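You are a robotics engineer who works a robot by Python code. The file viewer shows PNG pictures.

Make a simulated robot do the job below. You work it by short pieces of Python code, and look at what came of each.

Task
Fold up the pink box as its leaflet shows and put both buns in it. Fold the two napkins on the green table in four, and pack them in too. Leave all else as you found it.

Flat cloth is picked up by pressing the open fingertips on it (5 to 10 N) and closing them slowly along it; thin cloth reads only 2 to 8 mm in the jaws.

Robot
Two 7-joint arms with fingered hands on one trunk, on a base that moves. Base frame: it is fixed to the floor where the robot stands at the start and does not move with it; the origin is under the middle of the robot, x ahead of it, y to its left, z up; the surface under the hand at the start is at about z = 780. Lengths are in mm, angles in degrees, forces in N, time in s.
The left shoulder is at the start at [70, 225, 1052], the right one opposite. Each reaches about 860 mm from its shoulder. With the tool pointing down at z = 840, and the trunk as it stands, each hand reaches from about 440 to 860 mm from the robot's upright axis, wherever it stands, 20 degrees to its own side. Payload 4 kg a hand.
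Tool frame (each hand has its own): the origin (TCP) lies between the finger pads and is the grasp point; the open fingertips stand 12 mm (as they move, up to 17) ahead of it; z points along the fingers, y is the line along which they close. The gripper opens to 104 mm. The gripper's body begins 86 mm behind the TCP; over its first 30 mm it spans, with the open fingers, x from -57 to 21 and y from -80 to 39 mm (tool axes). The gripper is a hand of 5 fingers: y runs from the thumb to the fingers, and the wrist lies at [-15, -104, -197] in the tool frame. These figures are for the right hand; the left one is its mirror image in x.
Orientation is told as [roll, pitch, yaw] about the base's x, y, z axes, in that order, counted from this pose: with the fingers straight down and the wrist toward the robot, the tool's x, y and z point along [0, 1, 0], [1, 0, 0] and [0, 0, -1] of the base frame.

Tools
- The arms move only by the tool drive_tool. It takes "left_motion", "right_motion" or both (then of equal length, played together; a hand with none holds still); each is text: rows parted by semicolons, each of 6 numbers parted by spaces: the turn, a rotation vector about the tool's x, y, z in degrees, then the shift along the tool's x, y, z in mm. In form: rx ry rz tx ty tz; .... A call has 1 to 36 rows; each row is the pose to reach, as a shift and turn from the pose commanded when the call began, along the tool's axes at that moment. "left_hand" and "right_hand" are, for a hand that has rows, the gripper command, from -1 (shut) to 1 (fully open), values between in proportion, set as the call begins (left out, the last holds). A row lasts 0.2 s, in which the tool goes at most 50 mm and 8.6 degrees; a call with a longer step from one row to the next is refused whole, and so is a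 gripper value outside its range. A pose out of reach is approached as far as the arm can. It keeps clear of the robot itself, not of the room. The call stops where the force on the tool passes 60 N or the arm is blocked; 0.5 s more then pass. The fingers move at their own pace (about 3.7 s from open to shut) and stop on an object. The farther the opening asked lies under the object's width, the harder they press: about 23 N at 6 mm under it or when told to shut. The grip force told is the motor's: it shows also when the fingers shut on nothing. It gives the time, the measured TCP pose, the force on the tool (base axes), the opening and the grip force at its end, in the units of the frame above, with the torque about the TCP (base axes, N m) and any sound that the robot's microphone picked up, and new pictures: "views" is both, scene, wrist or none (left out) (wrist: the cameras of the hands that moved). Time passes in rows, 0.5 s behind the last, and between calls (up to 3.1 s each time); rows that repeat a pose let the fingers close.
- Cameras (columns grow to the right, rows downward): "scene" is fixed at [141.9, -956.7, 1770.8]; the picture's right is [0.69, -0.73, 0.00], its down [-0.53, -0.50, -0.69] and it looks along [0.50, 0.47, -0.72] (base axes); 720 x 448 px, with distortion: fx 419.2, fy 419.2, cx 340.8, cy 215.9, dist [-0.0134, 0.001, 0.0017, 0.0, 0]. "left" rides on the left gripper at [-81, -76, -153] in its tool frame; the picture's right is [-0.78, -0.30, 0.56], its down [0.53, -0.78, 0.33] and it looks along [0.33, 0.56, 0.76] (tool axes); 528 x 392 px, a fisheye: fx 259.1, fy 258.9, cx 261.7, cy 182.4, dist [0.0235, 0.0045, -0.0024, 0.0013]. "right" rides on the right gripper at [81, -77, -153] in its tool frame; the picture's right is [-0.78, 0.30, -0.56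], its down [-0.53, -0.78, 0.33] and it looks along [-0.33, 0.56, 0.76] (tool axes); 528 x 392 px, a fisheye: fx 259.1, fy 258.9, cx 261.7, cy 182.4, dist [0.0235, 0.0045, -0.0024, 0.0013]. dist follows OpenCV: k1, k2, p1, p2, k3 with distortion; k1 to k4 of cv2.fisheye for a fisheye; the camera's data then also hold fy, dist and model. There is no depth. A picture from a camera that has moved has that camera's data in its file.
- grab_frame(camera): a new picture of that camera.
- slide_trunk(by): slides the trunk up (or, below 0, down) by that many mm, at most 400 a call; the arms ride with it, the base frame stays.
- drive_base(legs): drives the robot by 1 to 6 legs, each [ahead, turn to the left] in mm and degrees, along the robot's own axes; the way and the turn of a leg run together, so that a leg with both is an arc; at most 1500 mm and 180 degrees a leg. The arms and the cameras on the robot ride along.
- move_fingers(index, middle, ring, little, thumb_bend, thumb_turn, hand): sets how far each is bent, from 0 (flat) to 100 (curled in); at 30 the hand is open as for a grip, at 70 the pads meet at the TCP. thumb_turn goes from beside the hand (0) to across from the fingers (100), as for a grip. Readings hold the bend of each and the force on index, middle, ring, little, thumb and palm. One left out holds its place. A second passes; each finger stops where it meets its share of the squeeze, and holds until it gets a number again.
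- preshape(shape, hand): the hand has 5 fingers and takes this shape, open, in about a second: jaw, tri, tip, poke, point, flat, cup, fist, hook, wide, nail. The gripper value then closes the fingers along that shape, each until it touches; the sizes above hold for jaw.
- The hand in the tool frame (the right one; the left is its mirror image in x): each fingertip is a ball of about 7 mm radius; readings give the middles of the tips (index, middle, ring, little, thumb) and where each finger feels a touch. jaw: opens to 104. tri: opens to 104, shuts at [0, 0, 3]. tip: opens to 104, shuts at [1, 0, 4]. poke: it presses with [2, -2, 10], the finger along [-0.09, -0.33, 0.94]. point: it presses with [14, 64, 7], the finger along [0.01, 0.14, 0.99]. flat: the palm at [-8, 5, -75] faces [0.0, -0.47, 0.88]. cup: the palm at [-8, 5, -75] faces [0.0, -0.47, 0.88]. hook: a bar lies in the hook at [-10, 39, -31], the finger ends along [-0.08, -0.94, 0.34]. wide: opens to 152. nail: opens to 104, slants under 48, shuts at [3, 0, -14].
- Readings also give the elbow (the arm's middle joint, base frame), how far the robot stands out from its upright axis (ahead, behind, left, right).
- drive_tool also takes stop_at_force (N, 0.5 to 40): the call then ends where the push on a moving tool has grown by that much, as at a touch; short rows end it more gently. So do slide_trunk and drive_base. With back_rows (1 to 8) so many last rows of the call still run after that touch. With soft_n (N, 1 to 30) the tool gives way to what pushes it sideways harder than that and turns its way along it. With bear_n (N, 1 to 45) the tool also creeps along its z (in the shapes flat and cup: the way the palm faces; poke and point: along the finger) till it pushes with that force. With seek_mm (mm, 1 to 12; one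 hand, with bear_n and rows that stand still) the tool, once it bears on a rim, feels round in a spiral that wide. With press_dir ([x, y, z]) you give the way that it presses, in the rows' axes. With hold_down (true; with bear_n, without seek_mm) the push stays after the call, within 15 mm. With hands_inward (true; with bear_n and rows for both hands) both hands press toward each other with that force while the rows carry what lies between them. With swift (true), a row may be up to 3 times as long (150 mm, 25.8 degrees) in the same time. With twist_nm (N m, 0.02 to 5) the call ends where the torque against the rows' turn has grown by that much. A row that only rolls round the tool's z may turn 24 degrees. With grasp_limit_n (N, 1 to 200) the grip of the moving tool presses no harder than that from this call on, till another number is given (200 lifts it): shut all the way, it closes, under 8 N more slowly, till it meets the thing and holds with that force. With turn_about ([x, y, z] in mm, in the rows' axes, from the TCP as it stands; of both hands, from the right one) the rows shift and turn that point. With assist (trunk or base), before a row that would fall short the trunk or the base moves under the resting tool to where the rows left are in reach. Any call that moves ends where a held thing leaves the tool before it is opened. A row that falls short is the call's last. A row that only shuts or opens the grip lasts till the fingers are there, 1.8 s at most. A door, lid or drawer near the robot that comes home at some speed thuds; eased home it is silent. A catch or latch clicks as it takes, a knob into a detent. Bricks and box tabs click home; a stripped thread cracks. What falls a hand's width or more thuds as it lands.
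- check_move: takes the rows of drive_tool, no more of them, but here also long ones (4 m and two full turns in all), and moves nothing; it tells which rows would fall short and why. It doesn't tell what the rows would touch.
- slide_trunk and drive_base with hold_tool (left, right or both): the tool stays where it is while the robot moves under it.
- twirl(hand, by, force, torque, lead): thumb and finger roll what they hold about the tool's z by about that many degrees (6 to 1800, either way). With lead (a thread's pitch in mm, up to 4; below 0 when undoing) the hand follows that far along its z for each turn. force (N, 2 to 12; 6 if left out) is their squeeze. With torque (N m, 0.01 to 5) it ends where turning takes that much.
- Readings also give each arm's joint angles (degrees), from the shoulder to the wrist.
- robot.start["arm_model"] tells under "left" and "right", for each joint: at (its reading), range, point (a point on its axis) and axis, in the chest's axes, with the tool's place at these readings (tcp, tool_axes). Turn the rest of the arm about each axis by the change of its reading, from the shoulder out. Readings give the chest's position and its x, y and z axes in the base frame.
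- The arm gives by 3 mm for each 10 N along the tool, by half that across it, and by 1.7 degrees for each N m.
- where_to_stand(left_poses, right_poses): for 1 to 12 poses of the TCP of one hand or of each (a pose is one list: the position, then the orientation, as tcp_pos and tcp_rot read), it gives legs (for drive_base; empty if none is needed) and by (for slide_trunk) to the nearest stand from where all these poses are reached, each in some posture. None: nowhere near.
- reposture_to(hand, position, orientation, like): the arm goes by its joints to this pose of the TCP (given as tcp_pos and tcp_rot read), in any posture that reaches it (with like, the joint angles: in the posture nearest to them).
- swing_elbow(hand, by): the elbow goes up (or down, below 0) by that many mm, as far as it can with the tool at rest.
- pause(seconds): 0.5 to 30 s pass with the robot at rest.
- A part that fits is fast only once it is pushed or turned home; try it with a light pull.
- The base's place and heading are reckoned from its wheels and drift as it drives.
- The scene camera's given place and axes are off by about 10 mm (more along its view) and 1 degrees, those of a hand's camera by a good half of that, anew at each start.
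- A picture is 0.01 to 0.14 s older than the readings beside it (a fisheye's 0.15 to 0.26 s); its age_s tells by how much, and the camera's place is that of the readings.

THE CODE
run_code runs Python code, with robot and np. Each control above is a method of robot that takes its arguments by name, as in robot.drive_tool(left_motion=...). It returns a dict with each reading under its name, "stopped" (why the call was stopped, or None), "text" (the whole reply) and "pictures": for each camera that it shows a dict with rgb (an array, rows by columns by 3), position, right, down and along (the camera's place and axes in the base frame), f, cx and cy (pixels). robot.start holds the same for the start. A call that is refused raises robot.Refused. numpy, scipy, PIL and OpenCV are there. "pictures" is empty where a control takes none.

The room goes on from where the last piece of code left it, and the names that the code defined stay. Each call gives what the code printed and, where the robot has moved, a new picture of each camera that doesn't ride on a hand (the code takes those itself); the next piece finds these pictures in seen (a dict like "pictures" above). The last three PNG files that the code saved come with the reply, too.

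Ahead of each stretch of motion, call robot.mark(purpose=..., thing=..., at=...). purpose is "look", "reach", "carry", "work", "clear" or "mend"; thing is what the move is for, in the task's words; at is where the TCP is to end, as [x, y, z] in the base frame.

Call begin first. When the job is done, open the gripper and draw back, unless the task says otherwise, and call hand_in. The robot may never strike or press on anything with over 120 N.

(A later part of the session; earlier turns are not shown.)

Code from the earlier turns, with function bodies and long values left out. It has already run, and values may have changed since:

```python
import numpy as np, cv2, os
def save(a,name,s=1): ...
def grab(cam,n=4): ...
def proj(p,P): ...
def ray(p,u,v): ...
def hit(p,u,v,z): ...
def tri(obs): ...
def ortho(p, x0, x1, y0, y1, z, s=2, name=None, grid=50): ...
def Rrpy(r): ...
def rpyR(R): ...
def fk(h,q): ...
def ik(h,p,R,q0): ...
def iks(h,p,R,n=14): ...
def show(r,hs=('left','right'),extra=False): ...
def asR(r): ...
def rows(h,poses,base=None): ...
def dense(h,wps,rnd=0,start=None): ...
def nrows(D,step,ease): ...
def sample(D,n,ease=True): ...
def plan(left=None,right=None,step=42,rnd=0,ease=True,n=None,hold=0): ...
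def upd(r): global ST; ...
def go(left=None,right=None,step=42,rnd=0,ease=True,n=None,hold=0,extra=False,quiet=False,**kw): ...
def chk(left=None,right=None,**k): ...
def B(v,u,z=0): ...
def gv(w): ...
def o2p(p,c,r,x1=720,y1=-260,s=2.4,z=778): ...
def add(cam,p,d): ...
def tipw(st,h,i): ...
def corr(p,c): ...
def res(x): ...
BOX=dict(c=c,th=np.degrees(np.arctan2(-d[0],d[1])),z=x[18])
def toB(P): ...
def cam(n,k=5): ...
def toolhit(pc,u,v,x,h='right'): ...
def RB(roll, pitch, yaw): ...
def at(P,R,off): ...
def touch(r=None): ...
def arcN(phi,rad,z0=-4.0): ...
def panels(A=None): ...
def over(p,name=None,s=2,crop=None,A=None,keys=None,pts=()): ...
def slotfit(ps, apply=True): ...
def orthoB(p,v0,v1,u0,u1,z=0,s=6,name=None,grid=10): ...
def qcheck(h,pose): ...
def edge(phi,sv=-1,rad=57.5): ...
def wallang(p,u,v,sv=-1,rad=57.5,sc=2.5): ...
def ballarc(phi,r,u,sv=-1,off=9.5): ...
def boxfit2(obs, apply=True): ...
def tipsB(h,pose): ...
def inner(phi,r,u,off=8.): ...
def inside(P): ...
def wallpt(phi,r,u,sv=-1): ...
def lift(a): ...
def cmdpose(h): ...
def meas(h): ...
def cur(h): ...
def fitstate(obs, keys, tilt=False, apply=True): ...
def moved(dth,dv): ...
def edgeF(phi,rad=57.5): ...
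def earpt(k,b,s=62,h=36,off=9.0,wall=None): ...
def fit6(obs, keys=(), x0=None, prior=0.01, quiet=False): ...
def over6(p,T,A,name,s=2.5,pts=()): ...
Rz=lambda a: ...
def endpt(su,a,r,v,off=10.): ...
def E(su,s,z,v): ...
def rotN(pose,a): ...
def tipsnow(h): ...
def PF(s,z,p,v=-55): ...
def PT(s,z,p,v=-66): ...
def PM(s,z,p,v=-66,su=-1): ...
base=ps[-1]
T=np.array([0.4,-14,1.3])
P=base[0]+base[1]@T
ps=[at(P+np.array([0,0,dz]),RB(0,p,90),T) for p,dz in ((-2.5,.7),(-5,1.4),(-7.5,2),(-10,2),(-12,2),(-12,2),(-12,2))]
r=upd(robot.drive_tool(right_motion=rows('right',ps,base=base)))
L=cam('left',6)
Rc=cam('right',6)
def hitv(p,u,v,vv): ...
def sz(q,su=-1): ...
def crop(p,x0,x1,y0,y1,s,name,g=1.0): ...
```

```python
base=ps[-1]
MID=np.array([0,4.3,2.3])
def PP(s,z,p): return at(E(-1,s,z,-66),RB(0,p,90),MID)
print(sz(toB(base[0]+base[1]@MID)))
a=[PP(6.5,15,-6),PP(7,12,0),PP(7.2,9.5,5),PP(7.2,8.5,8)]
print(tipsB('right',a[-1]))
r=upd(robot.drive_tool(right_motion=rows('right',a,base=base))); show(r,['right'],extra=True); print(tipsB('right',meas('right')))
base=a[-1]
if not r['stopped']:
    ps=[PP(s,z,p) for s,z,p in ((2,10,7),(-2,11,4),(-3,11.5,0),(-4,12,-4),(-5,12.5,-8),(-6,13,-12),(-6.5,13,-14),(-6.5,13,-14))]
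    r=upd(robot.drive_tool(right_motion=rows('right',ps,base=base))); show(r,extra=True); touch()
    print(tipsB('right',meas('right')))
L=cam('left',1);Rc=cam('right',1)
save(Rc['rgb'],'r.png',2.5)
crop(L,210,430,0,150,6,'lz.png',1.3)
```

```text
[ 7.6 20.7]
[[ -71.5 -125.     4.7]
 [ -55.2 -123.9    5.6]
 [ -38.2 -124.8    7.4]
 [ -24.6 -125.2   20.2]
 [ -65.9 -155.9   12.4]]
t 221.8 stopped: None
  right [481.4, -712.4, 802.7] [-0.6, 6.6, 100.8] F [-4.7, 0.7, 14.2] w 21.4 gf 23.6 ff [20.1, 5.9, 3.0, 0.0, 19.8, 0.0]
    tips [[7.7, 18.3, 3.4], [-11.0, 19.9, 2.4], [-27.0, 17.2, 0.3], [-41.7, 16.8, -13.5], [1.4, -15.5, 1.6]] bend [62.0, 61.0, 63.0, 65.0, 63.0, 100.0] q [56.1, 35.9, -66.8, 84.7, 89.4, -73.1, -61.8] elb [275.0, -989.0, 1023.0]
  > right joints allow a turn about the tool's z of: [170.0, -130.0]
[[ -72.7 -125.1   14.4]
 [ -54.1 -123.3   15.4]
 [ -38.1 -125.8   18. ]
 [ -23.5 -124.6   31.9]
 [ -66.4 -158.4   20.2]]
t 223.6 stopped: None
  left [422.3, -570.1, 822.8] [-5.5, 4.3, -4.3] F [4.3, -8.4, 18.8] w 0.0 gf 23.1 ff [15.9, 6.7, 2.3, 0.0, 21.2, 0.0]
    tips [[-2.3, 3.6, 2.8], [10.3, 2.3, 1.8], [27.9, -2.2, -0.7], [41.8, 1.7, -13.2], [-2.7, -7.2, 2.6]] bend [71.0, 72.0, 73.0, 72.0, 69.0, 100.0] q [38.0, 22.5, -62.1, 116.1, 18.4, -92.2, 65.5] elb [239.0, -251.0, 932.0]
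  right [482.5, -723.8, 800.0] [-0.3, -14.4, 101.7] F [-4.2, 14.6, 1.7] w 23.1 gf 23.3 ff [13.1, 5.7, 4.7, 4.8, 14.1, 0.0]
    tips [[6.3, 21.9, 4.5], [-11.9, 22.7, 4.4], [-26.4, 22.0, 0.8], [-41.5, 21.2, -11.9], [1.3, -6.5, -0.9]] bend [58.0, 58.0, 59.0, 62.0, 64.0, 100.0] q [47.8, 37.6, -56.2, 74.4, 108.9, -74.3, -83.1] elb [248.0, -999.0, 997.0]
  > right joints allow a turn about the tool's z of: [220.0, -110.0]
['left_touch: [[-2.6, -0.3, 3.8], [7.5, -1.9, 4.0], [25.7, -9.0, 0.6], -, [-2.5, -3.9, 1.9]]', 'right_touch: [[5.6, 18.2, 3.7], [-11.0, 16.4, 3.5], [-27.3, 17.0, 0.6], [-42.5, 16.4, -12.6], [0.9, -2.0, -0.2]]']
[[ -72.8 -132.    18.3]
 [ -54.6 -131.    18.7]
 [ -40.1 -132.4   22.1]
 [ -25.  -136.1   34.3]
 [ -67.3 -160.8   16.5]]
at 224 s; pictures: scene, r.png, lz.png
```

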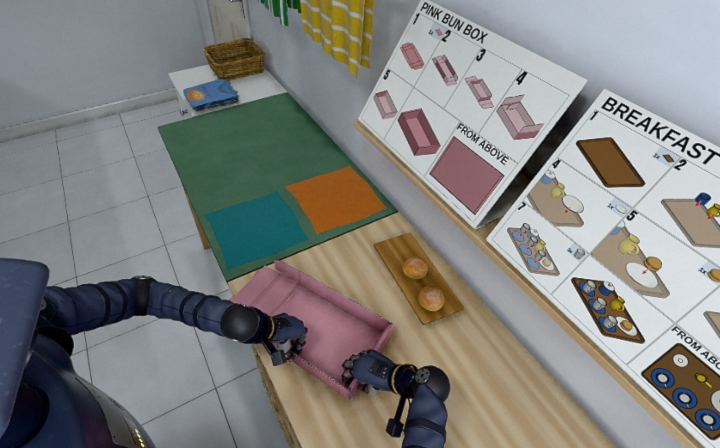

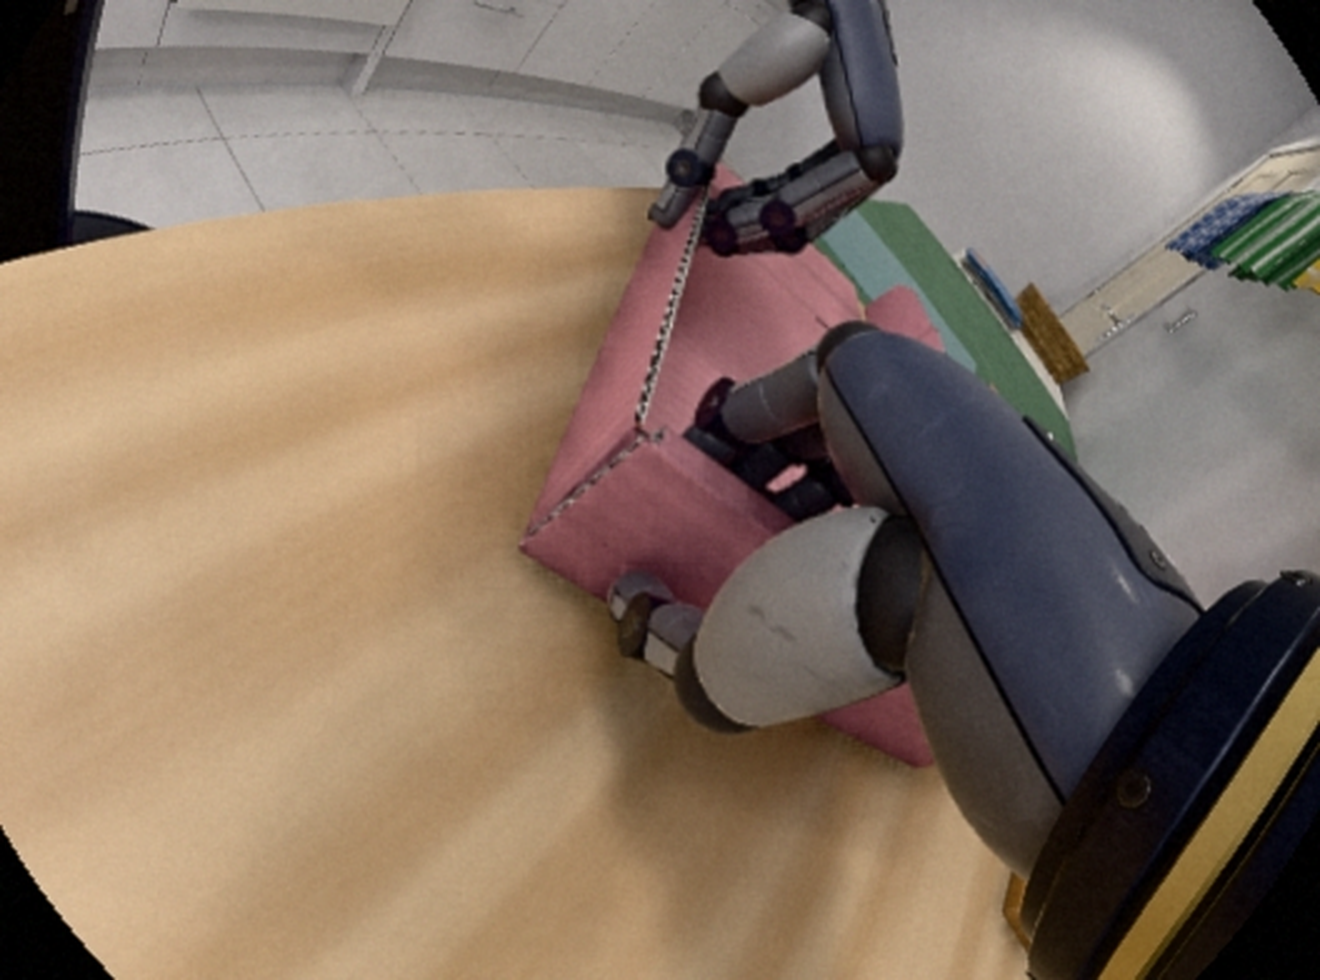

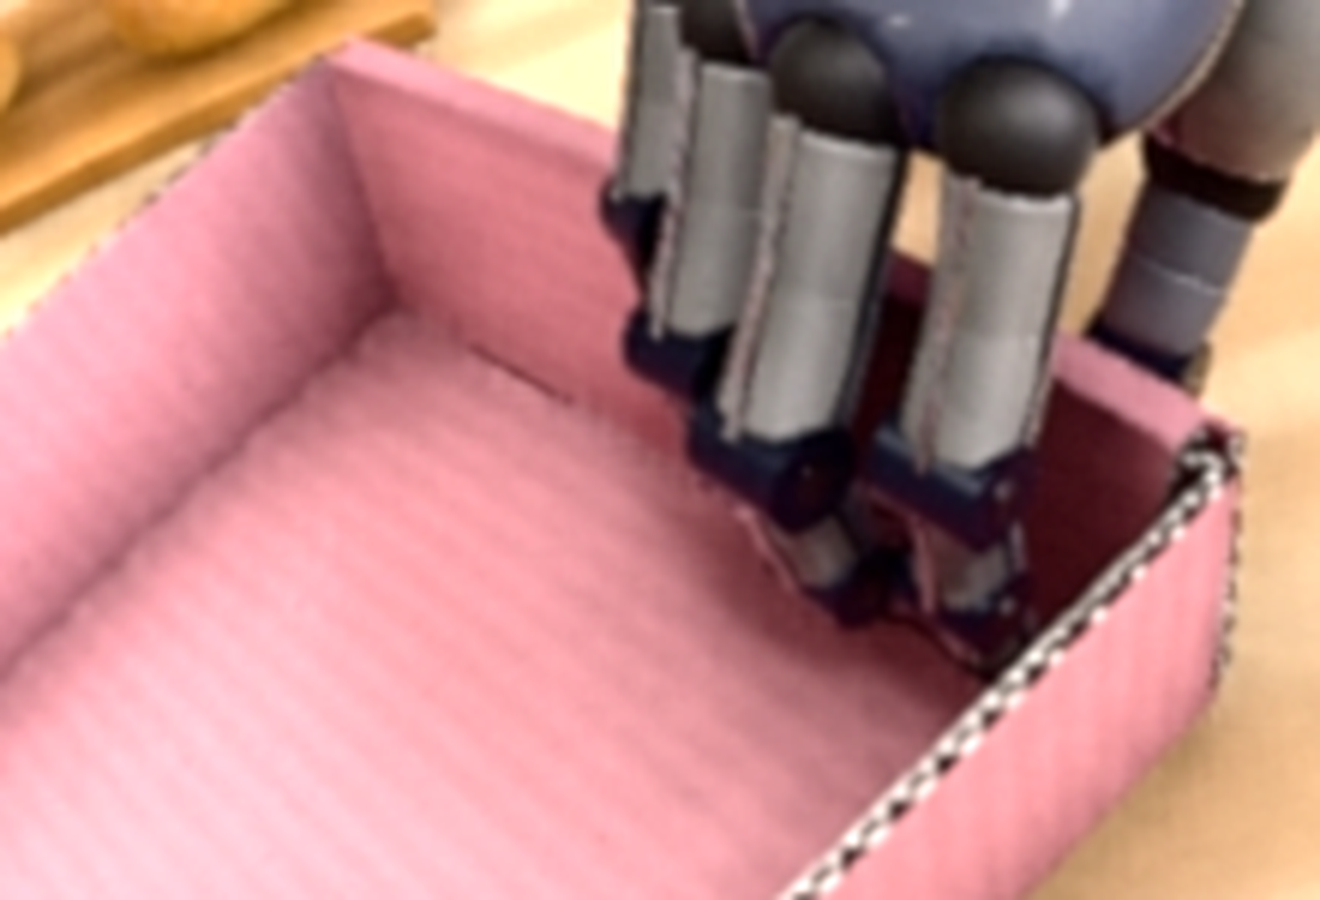

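```python
base=ps[-1]
MID2=np.array([0,7.7,1.8]); P=base[0]+base[1]@MID2; print(sz(toB(P)))
ps=[at(P+(B(0,-ds)-B(0,0)),RB(0,p,90),MID2) for ds,p in ((.3,-17),(.6,-20),(.9,-23),(1.2,-26),(1.2,-26),(1.2,-26))]
r=upd(robot.drive_tool(right_motion=rows('right',ps,base=base))); show(r,extra=True); touch()
print(tipsB('right',meas('right')))
L=cam('left',1);Rc=cam('right',1)
save(Rc['rgb'],'r.png',2.5)
crop(L,210,430,0,150,6,'lz.png',1.3)
```

```text
[-3.3 14.3]
t 225.1 stopped: None
  left [422.3, -570.1, 822.8] [-5.5, 4.3, -4.3] F [3.9, -8.6, 18.9] w 0.0 gf 22.6 ff [15.8, 6.5, 2.2, 0.0, 21.3, 0.0]
    tips [[-2.3, 3.6, 2.8], [10.3, 2.3, 1.8], [27.9, -2.2, -0.7], [41.8, 1.7, -13.2], [-2.7, -7.2, 2.6]] bend [71.0, 72.0, 73.0, 72.0, 69.0, 100.0] q [38.0, 22.5, -62.1, 116.1, 18.4, -92.2, 65.5] elb [239.0, -251.0, 932.0]
  right [483.1, -725.9, 797.7] [-0.3, -25.3, 101.9] F [-1.6, 14.7, 0.7] w 20.7 gf 23.1 ff [14.3, 5.9, 3.7, 8.8, 20.6, 0.0]
    tips [[6.0, 19.2, 3.5], [-11.1, 20.8, 3.7], [-26.4, 20.5, 0.2], [-42.2, 23.1, -12.2], [1.2, -3.7, -0.6]] bend [60.0, 61.0, 60.0, 60.0, 81.0, 100.0] q [44.4, 35.5, -51.2, 66.1, 117.6, -78.9, -92.9] elb [243.0, -990.0, 981.9]
  > right joints allow a turn about the tool's z of: [60.0, -90.0]
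['left_touch: [[-2.2, -1.1, 2.5], [7.7, -2.5, 3.8], [25.3, -7.7, -0.1], -, [-2.5, -3.5, 2.3]]', 'right_touch: [[6.9, 15.3, 3.1], [-11.1, 14.5, 2.4], [-27.1, 15.9, -1.0], [-47.4, 25.4, -36.4], [1.0, 0.3, 0.4]]']
[[ -72.3 -137.7   20. ]
 [ -55.2 -135.9   20.6]
 [ -39.9 -137.4   23.7]
 [ -24.1 -140.    36.1]
 [ -67.1 -160.1   13.9]]
at 225 s; pictures: scene, r.png, lz.png
```

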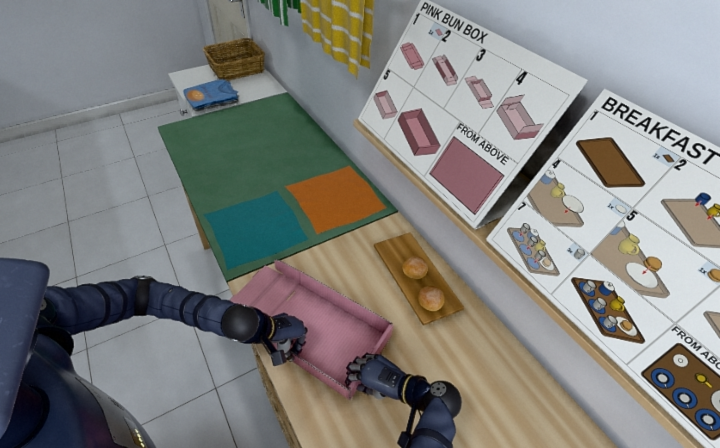

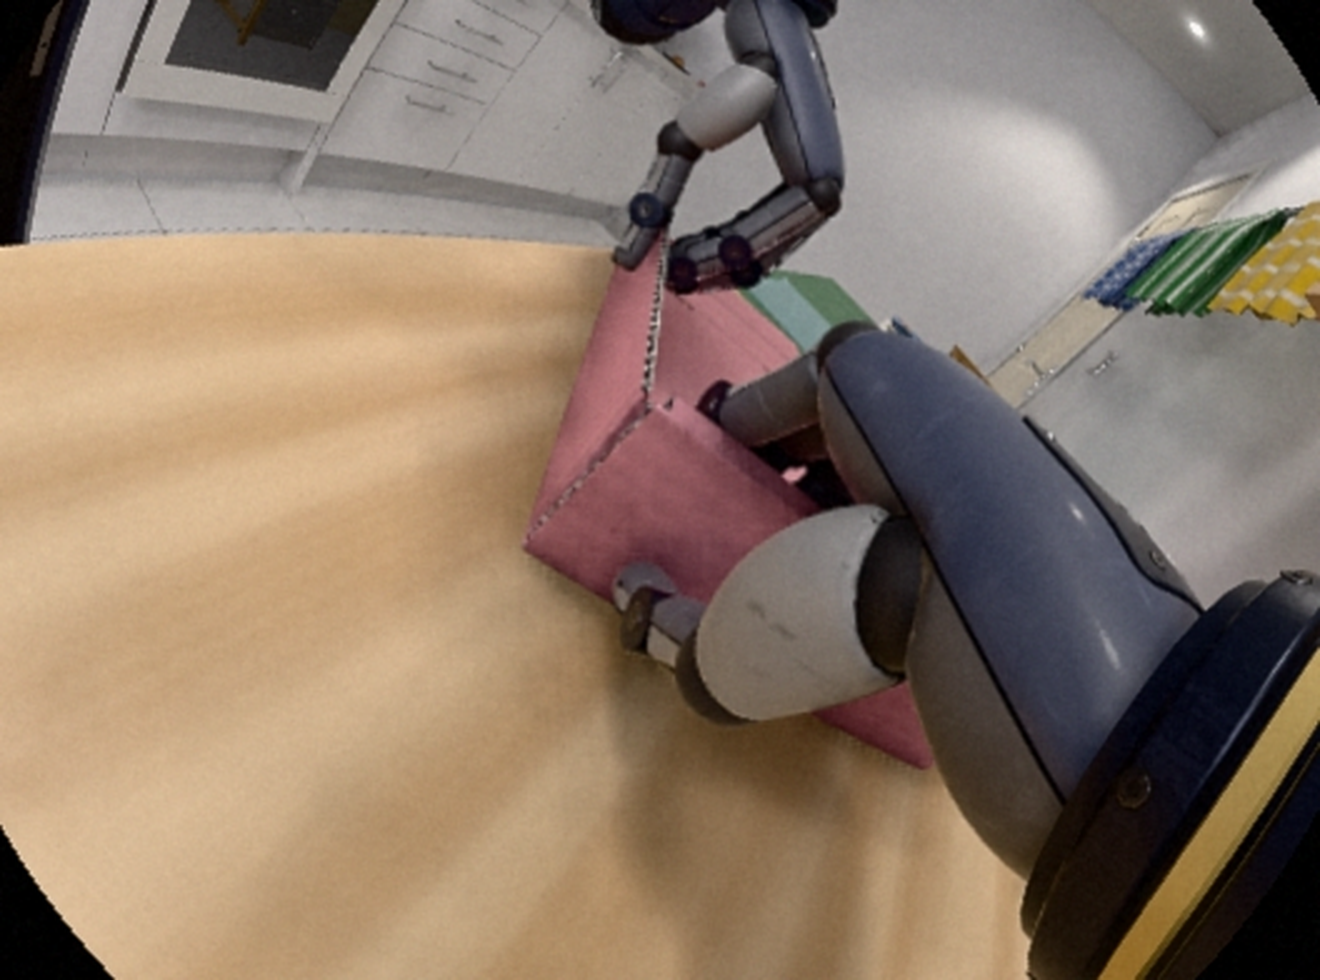

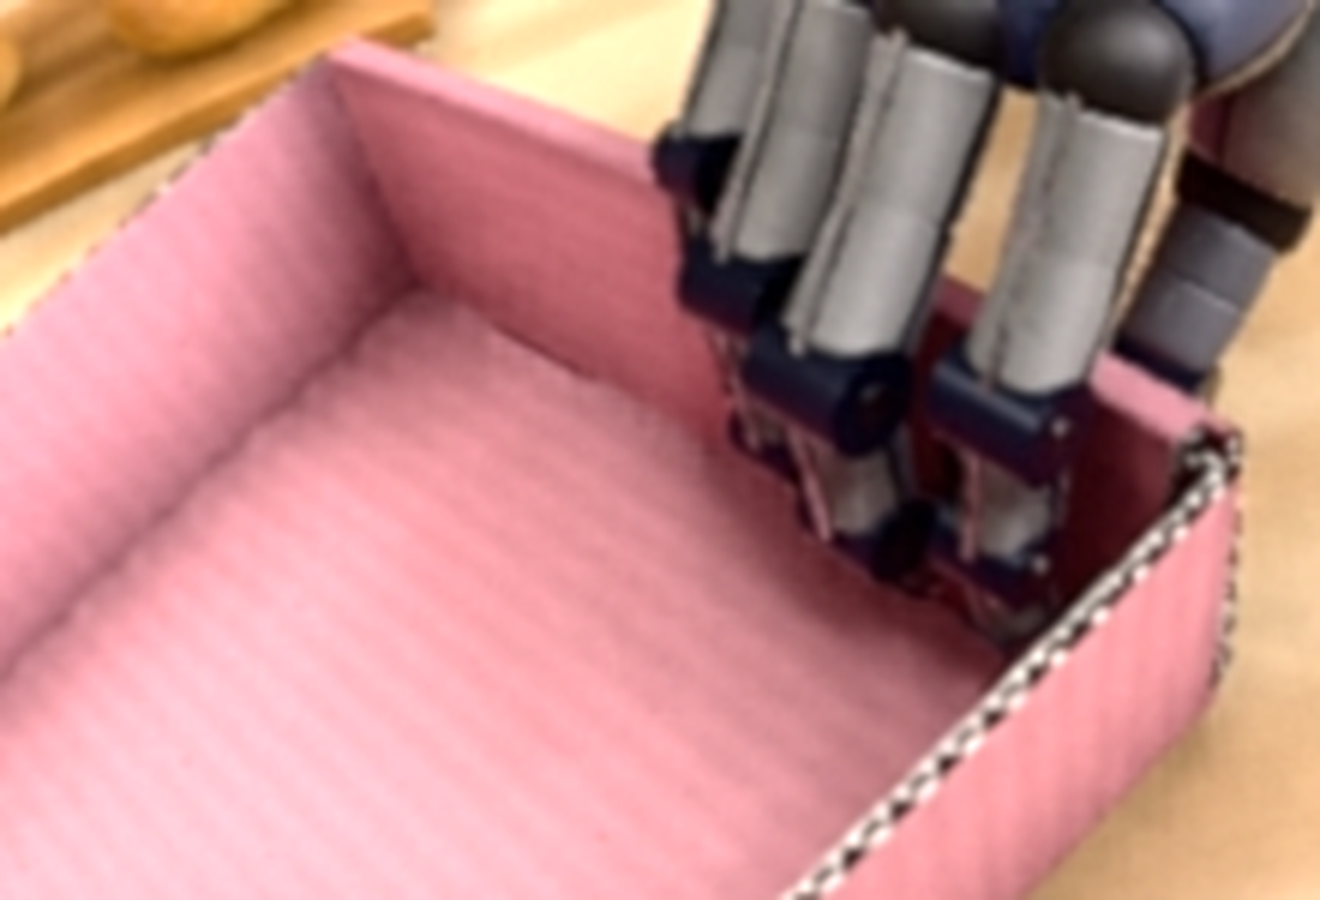

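```python
print([l for l in r['text'].split('\n') if 'sound' in l or 'click' in l], [k for k in r.keys() if 'sound' in k])
L=cam('left',5)
def lzp(a,b): return 210+(a+.5)/6-.5,(b+.5)/6-.5
im=orthoB(L,-110,-20,120,165,0,8,'o.png')
for nm,(a,b) in dict(rimouter=(350,38),c2=(330,65),bot=(420,285)).items(): print(nm,sz(hitv(L,*lzp(a,b),91)), toB(hit(L,*lzp(a,b),BOX['z'])).round(1))
for a,b in ((490,327),(595,380)): print(toB(hit(L,*lzp(a,b),BOX['z'])))
crop(L,245,335,0,90,11,'a.png',1.3)
```

```text
[] []
rimouter [-6.5 60.5] [ 197.9 -199.7    0. ]
c2 [ 0.1 58.6] [ 193.4 -188.7    0. ]
bot [8.3 2. ] [  93.5 -140.1    0. ]
[  67.25786777 -138.99976179    0.        ]
[  34.93012656 -139.94888051    0.        ]
at 225 s; pictures: o.png, a.png
```

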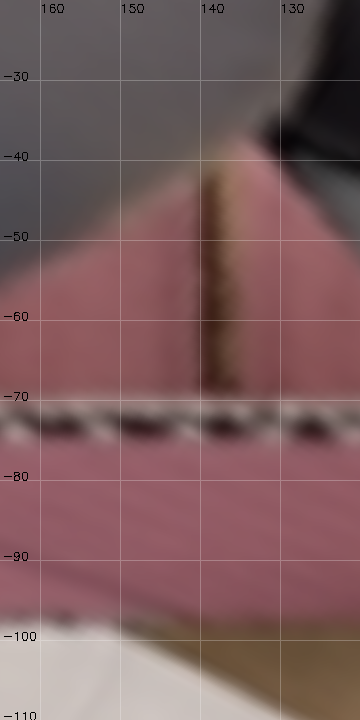

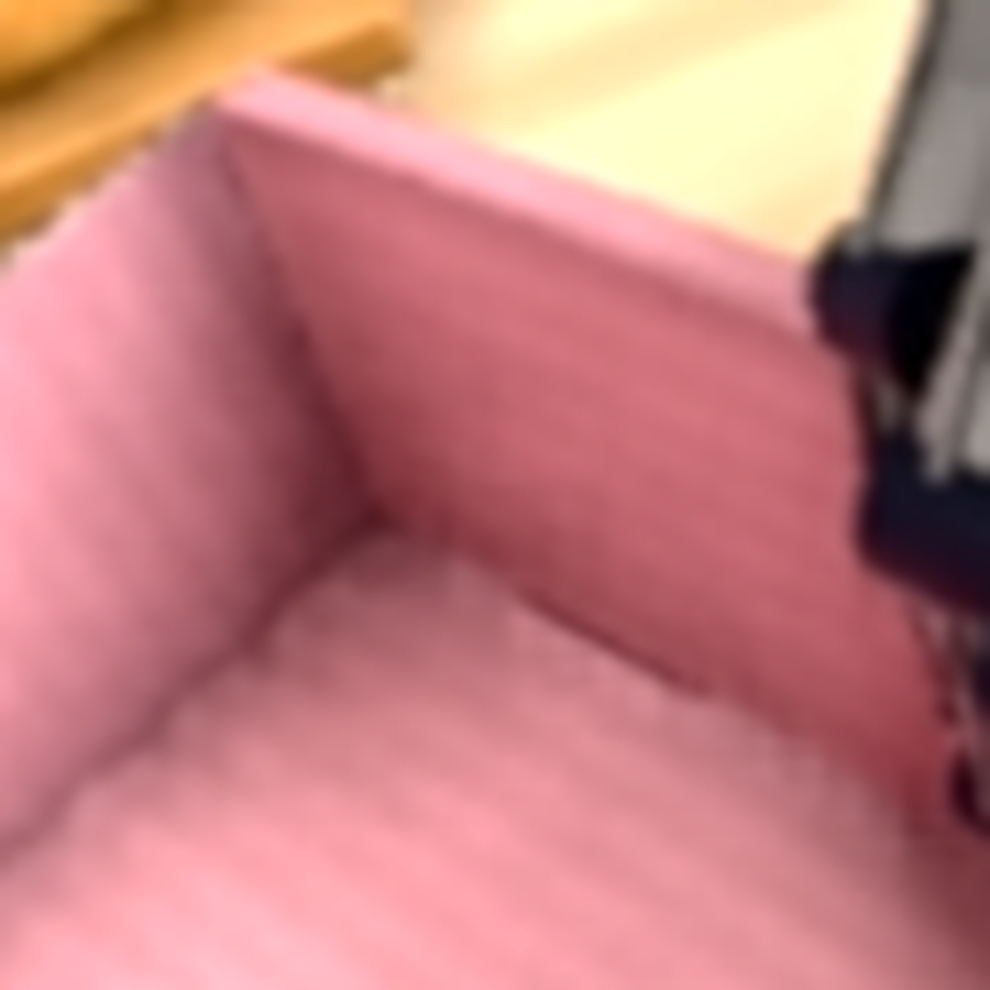

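```python
base=ps[-1]
P=base[0]+base[1]@MID2
ps=[at(P+(B(0,-ds)-B(0,0)),RB(0,p,90),MID2) for ds,p in ((.3,-28),(.6,-30),(.9,-32),(1.2,-34),(1.2,-34))]
r=upd(robot.drive_tool(right_motion=rows('right',ps,base=base))); show(r,extra=True); touch()
print(tipsB('right',meas('right')))
L=cam('left',3);Rc=cam('right',1)
save(Rc['rgb'],'r.png',2.5)
crop(L,210,430,0,150,6,'lz.png',1.3);crop(L,245,335,0,90,11,'a.png',1.3)
```

```text
t 226.3 stopped: None
  left [422.7, -569.9, 822.9] [-5.5, 4.2, -4.3] F [7.1, -9.6, 17.4] w 0.0 gf 23.1 ff [16.5, 7.5, 2.9, 0.0, 20.5, 0.0]
    tips [[-2.3, 3.6, 2.8], [10.3, 1.8, 2.6], [27.1, -2.5, -0.9], [41.8, 1.7, -13.2], [-2.7, -7.2, 2.6]] bend [71.0, 72.0, 72.0, 72.0, 69.0, 100.0] q [38.1, 22.5, -62.1, 116.0, 18.3, -92.1, 65.5] elb [239.0, -251.0, 932.0]
  right [483.0, -725.8, 797.5] [-0.4, -31.4, 102.3] F [-6.6, 18.2, 7.6] w 22.4 gf 23.1 ff [27.2, 5.7, 3.5, 8.2, 31.1, 0.0]
    tips [[6.1, 20.1, 4.3], [-10.8, 18.9, 3.8], [-27.9, 19.9, -0.8], [-42.6, 27.4, -12.6], [1.6, -4.9, -0.7]] bend [60.0, 61.0, 60.0, 57.0, 65.0, 100.0] q [43.2, 33.6, -48.7, 60.6, 121.7, -82.6, -97.8] elb [243.0, -981.0, 974.0]
  > right joints allow a turn about the tool's z of: [70.0, -80.0]
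['left_touch: [[-3.2, 0.9, 4.1], [7.8, -1.4, 3.7], [25.5, -7.3, -0.1], -, [-2.5, -3.0, 2.6]]', 'right_touch: [[8.5, 30.3, -33.6], [-11.1, 14.9, 1.4], [-27.3, 15.0, -0.6], [-45.4, 28.2, -34.2], [-2.0, -2.4, 3.9]]']
[[ -72.6 -137.1   21.6]
 [ -55.7 -138.    21.5]
 [ -38.6 -139.1   26. ]
 [ -23.9 -138.5   40.1]
 [ -67.5 -160.9   12.8]]
at 226 s; pictures: scene, r.png, lz.png, a.png
```

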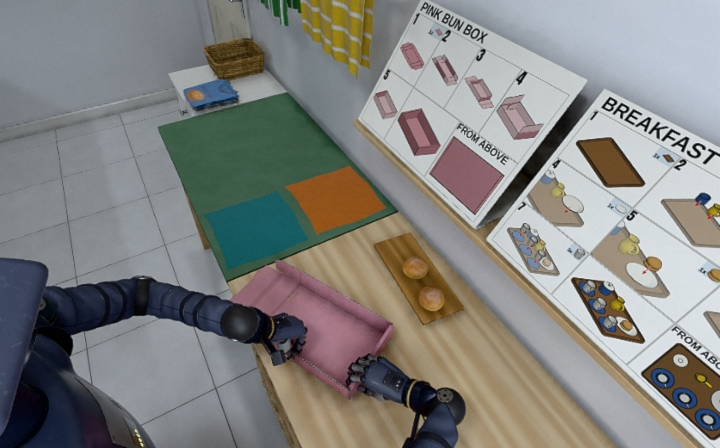

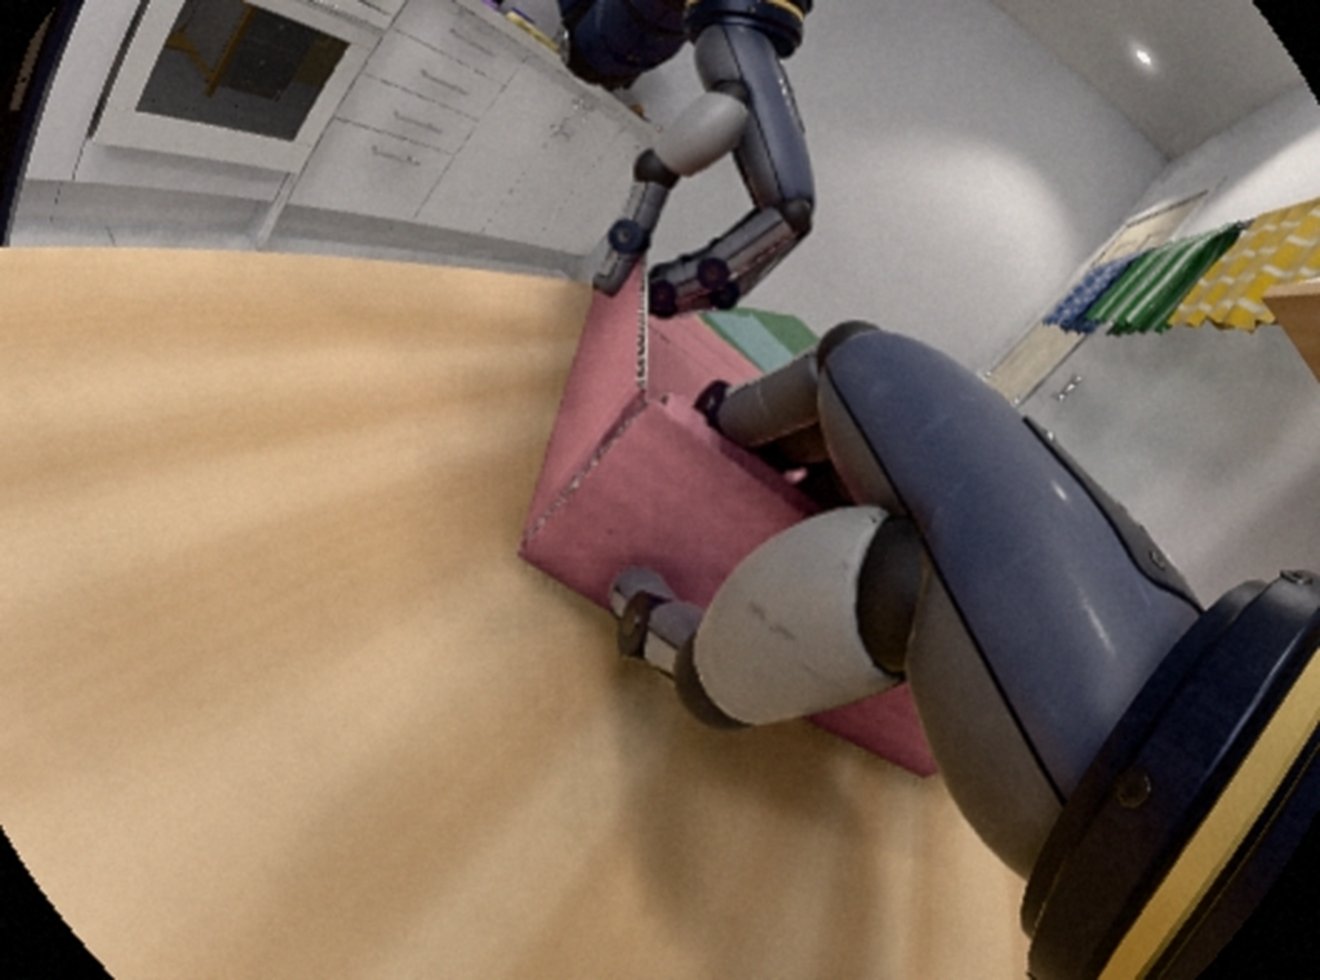

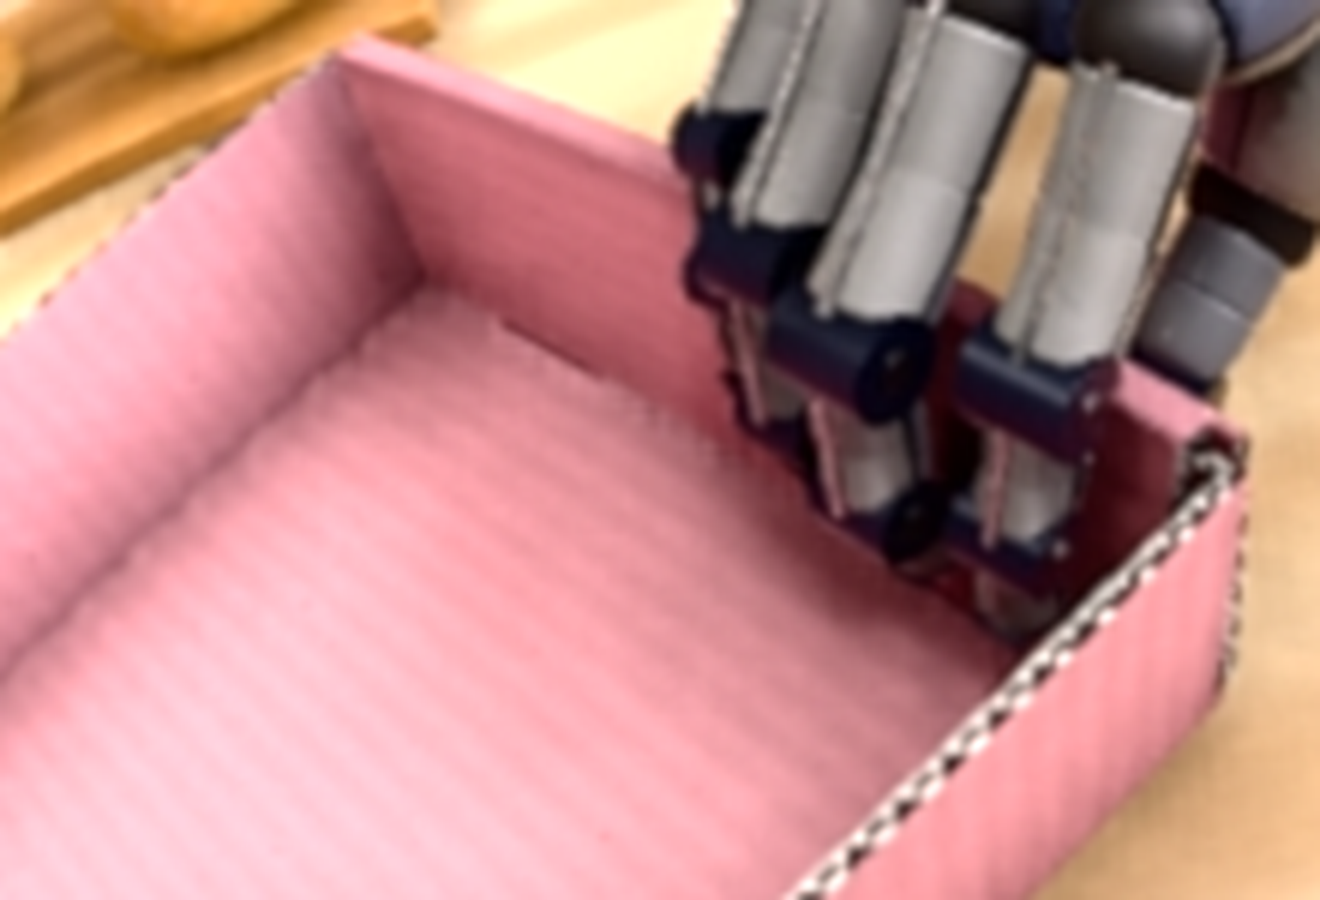

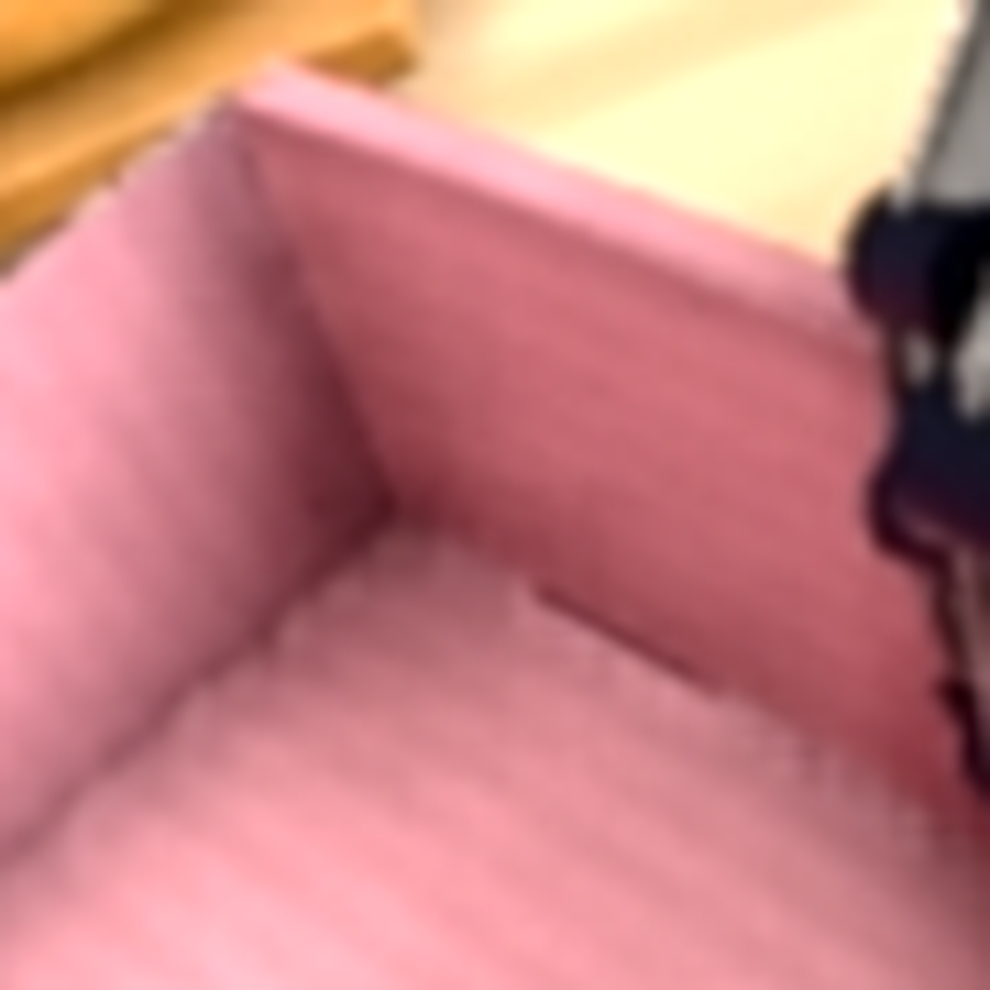

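```python
base=ps[-1]
def PP(s,z,p): return at(E(-1,s,z,-66),RB(0,p,90),MID2)
a=[PP(s,z,p) for s,z,p in ((-4.5,14.3,-27),(-4,14,-19),(-3.5,13.5,-11),(-3.5,13,-3),(-3.5,12.5,4),(-3.5,12.5,7))]
b=[PP(s,z,p) for s,z,p in ((-5,13,3),(-6,13.5,-2),(-6.5,14,-7),(-7,14,-12),(-7,14,-16),(-7,14,-20),(-7,14,-20))]
r=upd(robot.drive_tool(right_motion=rows('right',a+b,base=base))); show(r,extra=True); touch()
ps=b
print(tipsB('right',meas('right')))
L=cam('left',3);Rc=cam('right',1)
save(Rc['rgb'],'r.png',2.5)
crop(L,210,430,0,150,6,'lz.png',1.3);crop(L,245,335,0,90,11,'a.png',1.3)
```

```text
t 229.0 stopped: None
  left [422.3, -570.3, 822.7] [-5.4, 4.3, -4.3] F [3.8, -9.6, 19.7] w 0.0 gf 23.1 ff [15.9, 7.2, 2.3, 0.0, 21.7, 0.0]
    tips [[-2.3, 3.6, 2.8], [10.3, 1.8, 2.6], [27.1, -2.5, -0.9], [41.8, 1.7, -13.2], [-2.7, -7.2, 2.6]] bend [71.0, 72.0, 72.0, 72.0, 69.0, 100.0] q [37.9, 22.5, -62.1, 116.0, 18.2, -92.0, 65.5] elb [238.0, -251.0, 933.0]
  right [483.7, -729.0, 798.4] [-0.4, -20.4, 101.5] F [-3.4, 11.1, 1.3] w 20.7 gf 22.9 ff [13.0, 5.7, 2.5, 3.0, 12.5, 0.0]
    tips [[6.1, 18.2, 4.1], [-11.4, 20.3, 3.7], [-26.4, 20.3, 0.3], [-42.2, 23.2, -12.4], [0.6, -2.5, -2.5]] bend [60.0, 60.0, 60.0, 59.0, 65.0, 100.0] q [46.1, 37.2, -54.3, 69.8, 114.7, -76.0, -89.2] elb [244.0, -997.0, 992.0]
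  > right joints allow a turn about the tool's z of: [60.0, -100.0]
['left_touch: [[-2.6, 1.7, 4.1], [8.1, -0.7, 5.0], [26.4, -7.1, -0.2], -, [-1.8, -3.9, 2.7]]', 'right_touch: [[5.6, 16.5, 2.2], [-10.9, 15.1, 2.4], [-27.0, 15.7, -0.5], [-41.8, 18.7, -14.2], [1.1, 3.1, -0.8]]']
[[ -72.2 -141.2   18.1]
 [ -54.7 -139.2   19.4]
 [ -39.8 -140.2   22.7]
 [ -24.  -141.7   35.7]
 [ -66.5 -162.8   17.2]]
at 229 s; pictures: scene, r.png, lz.png, a.png
```

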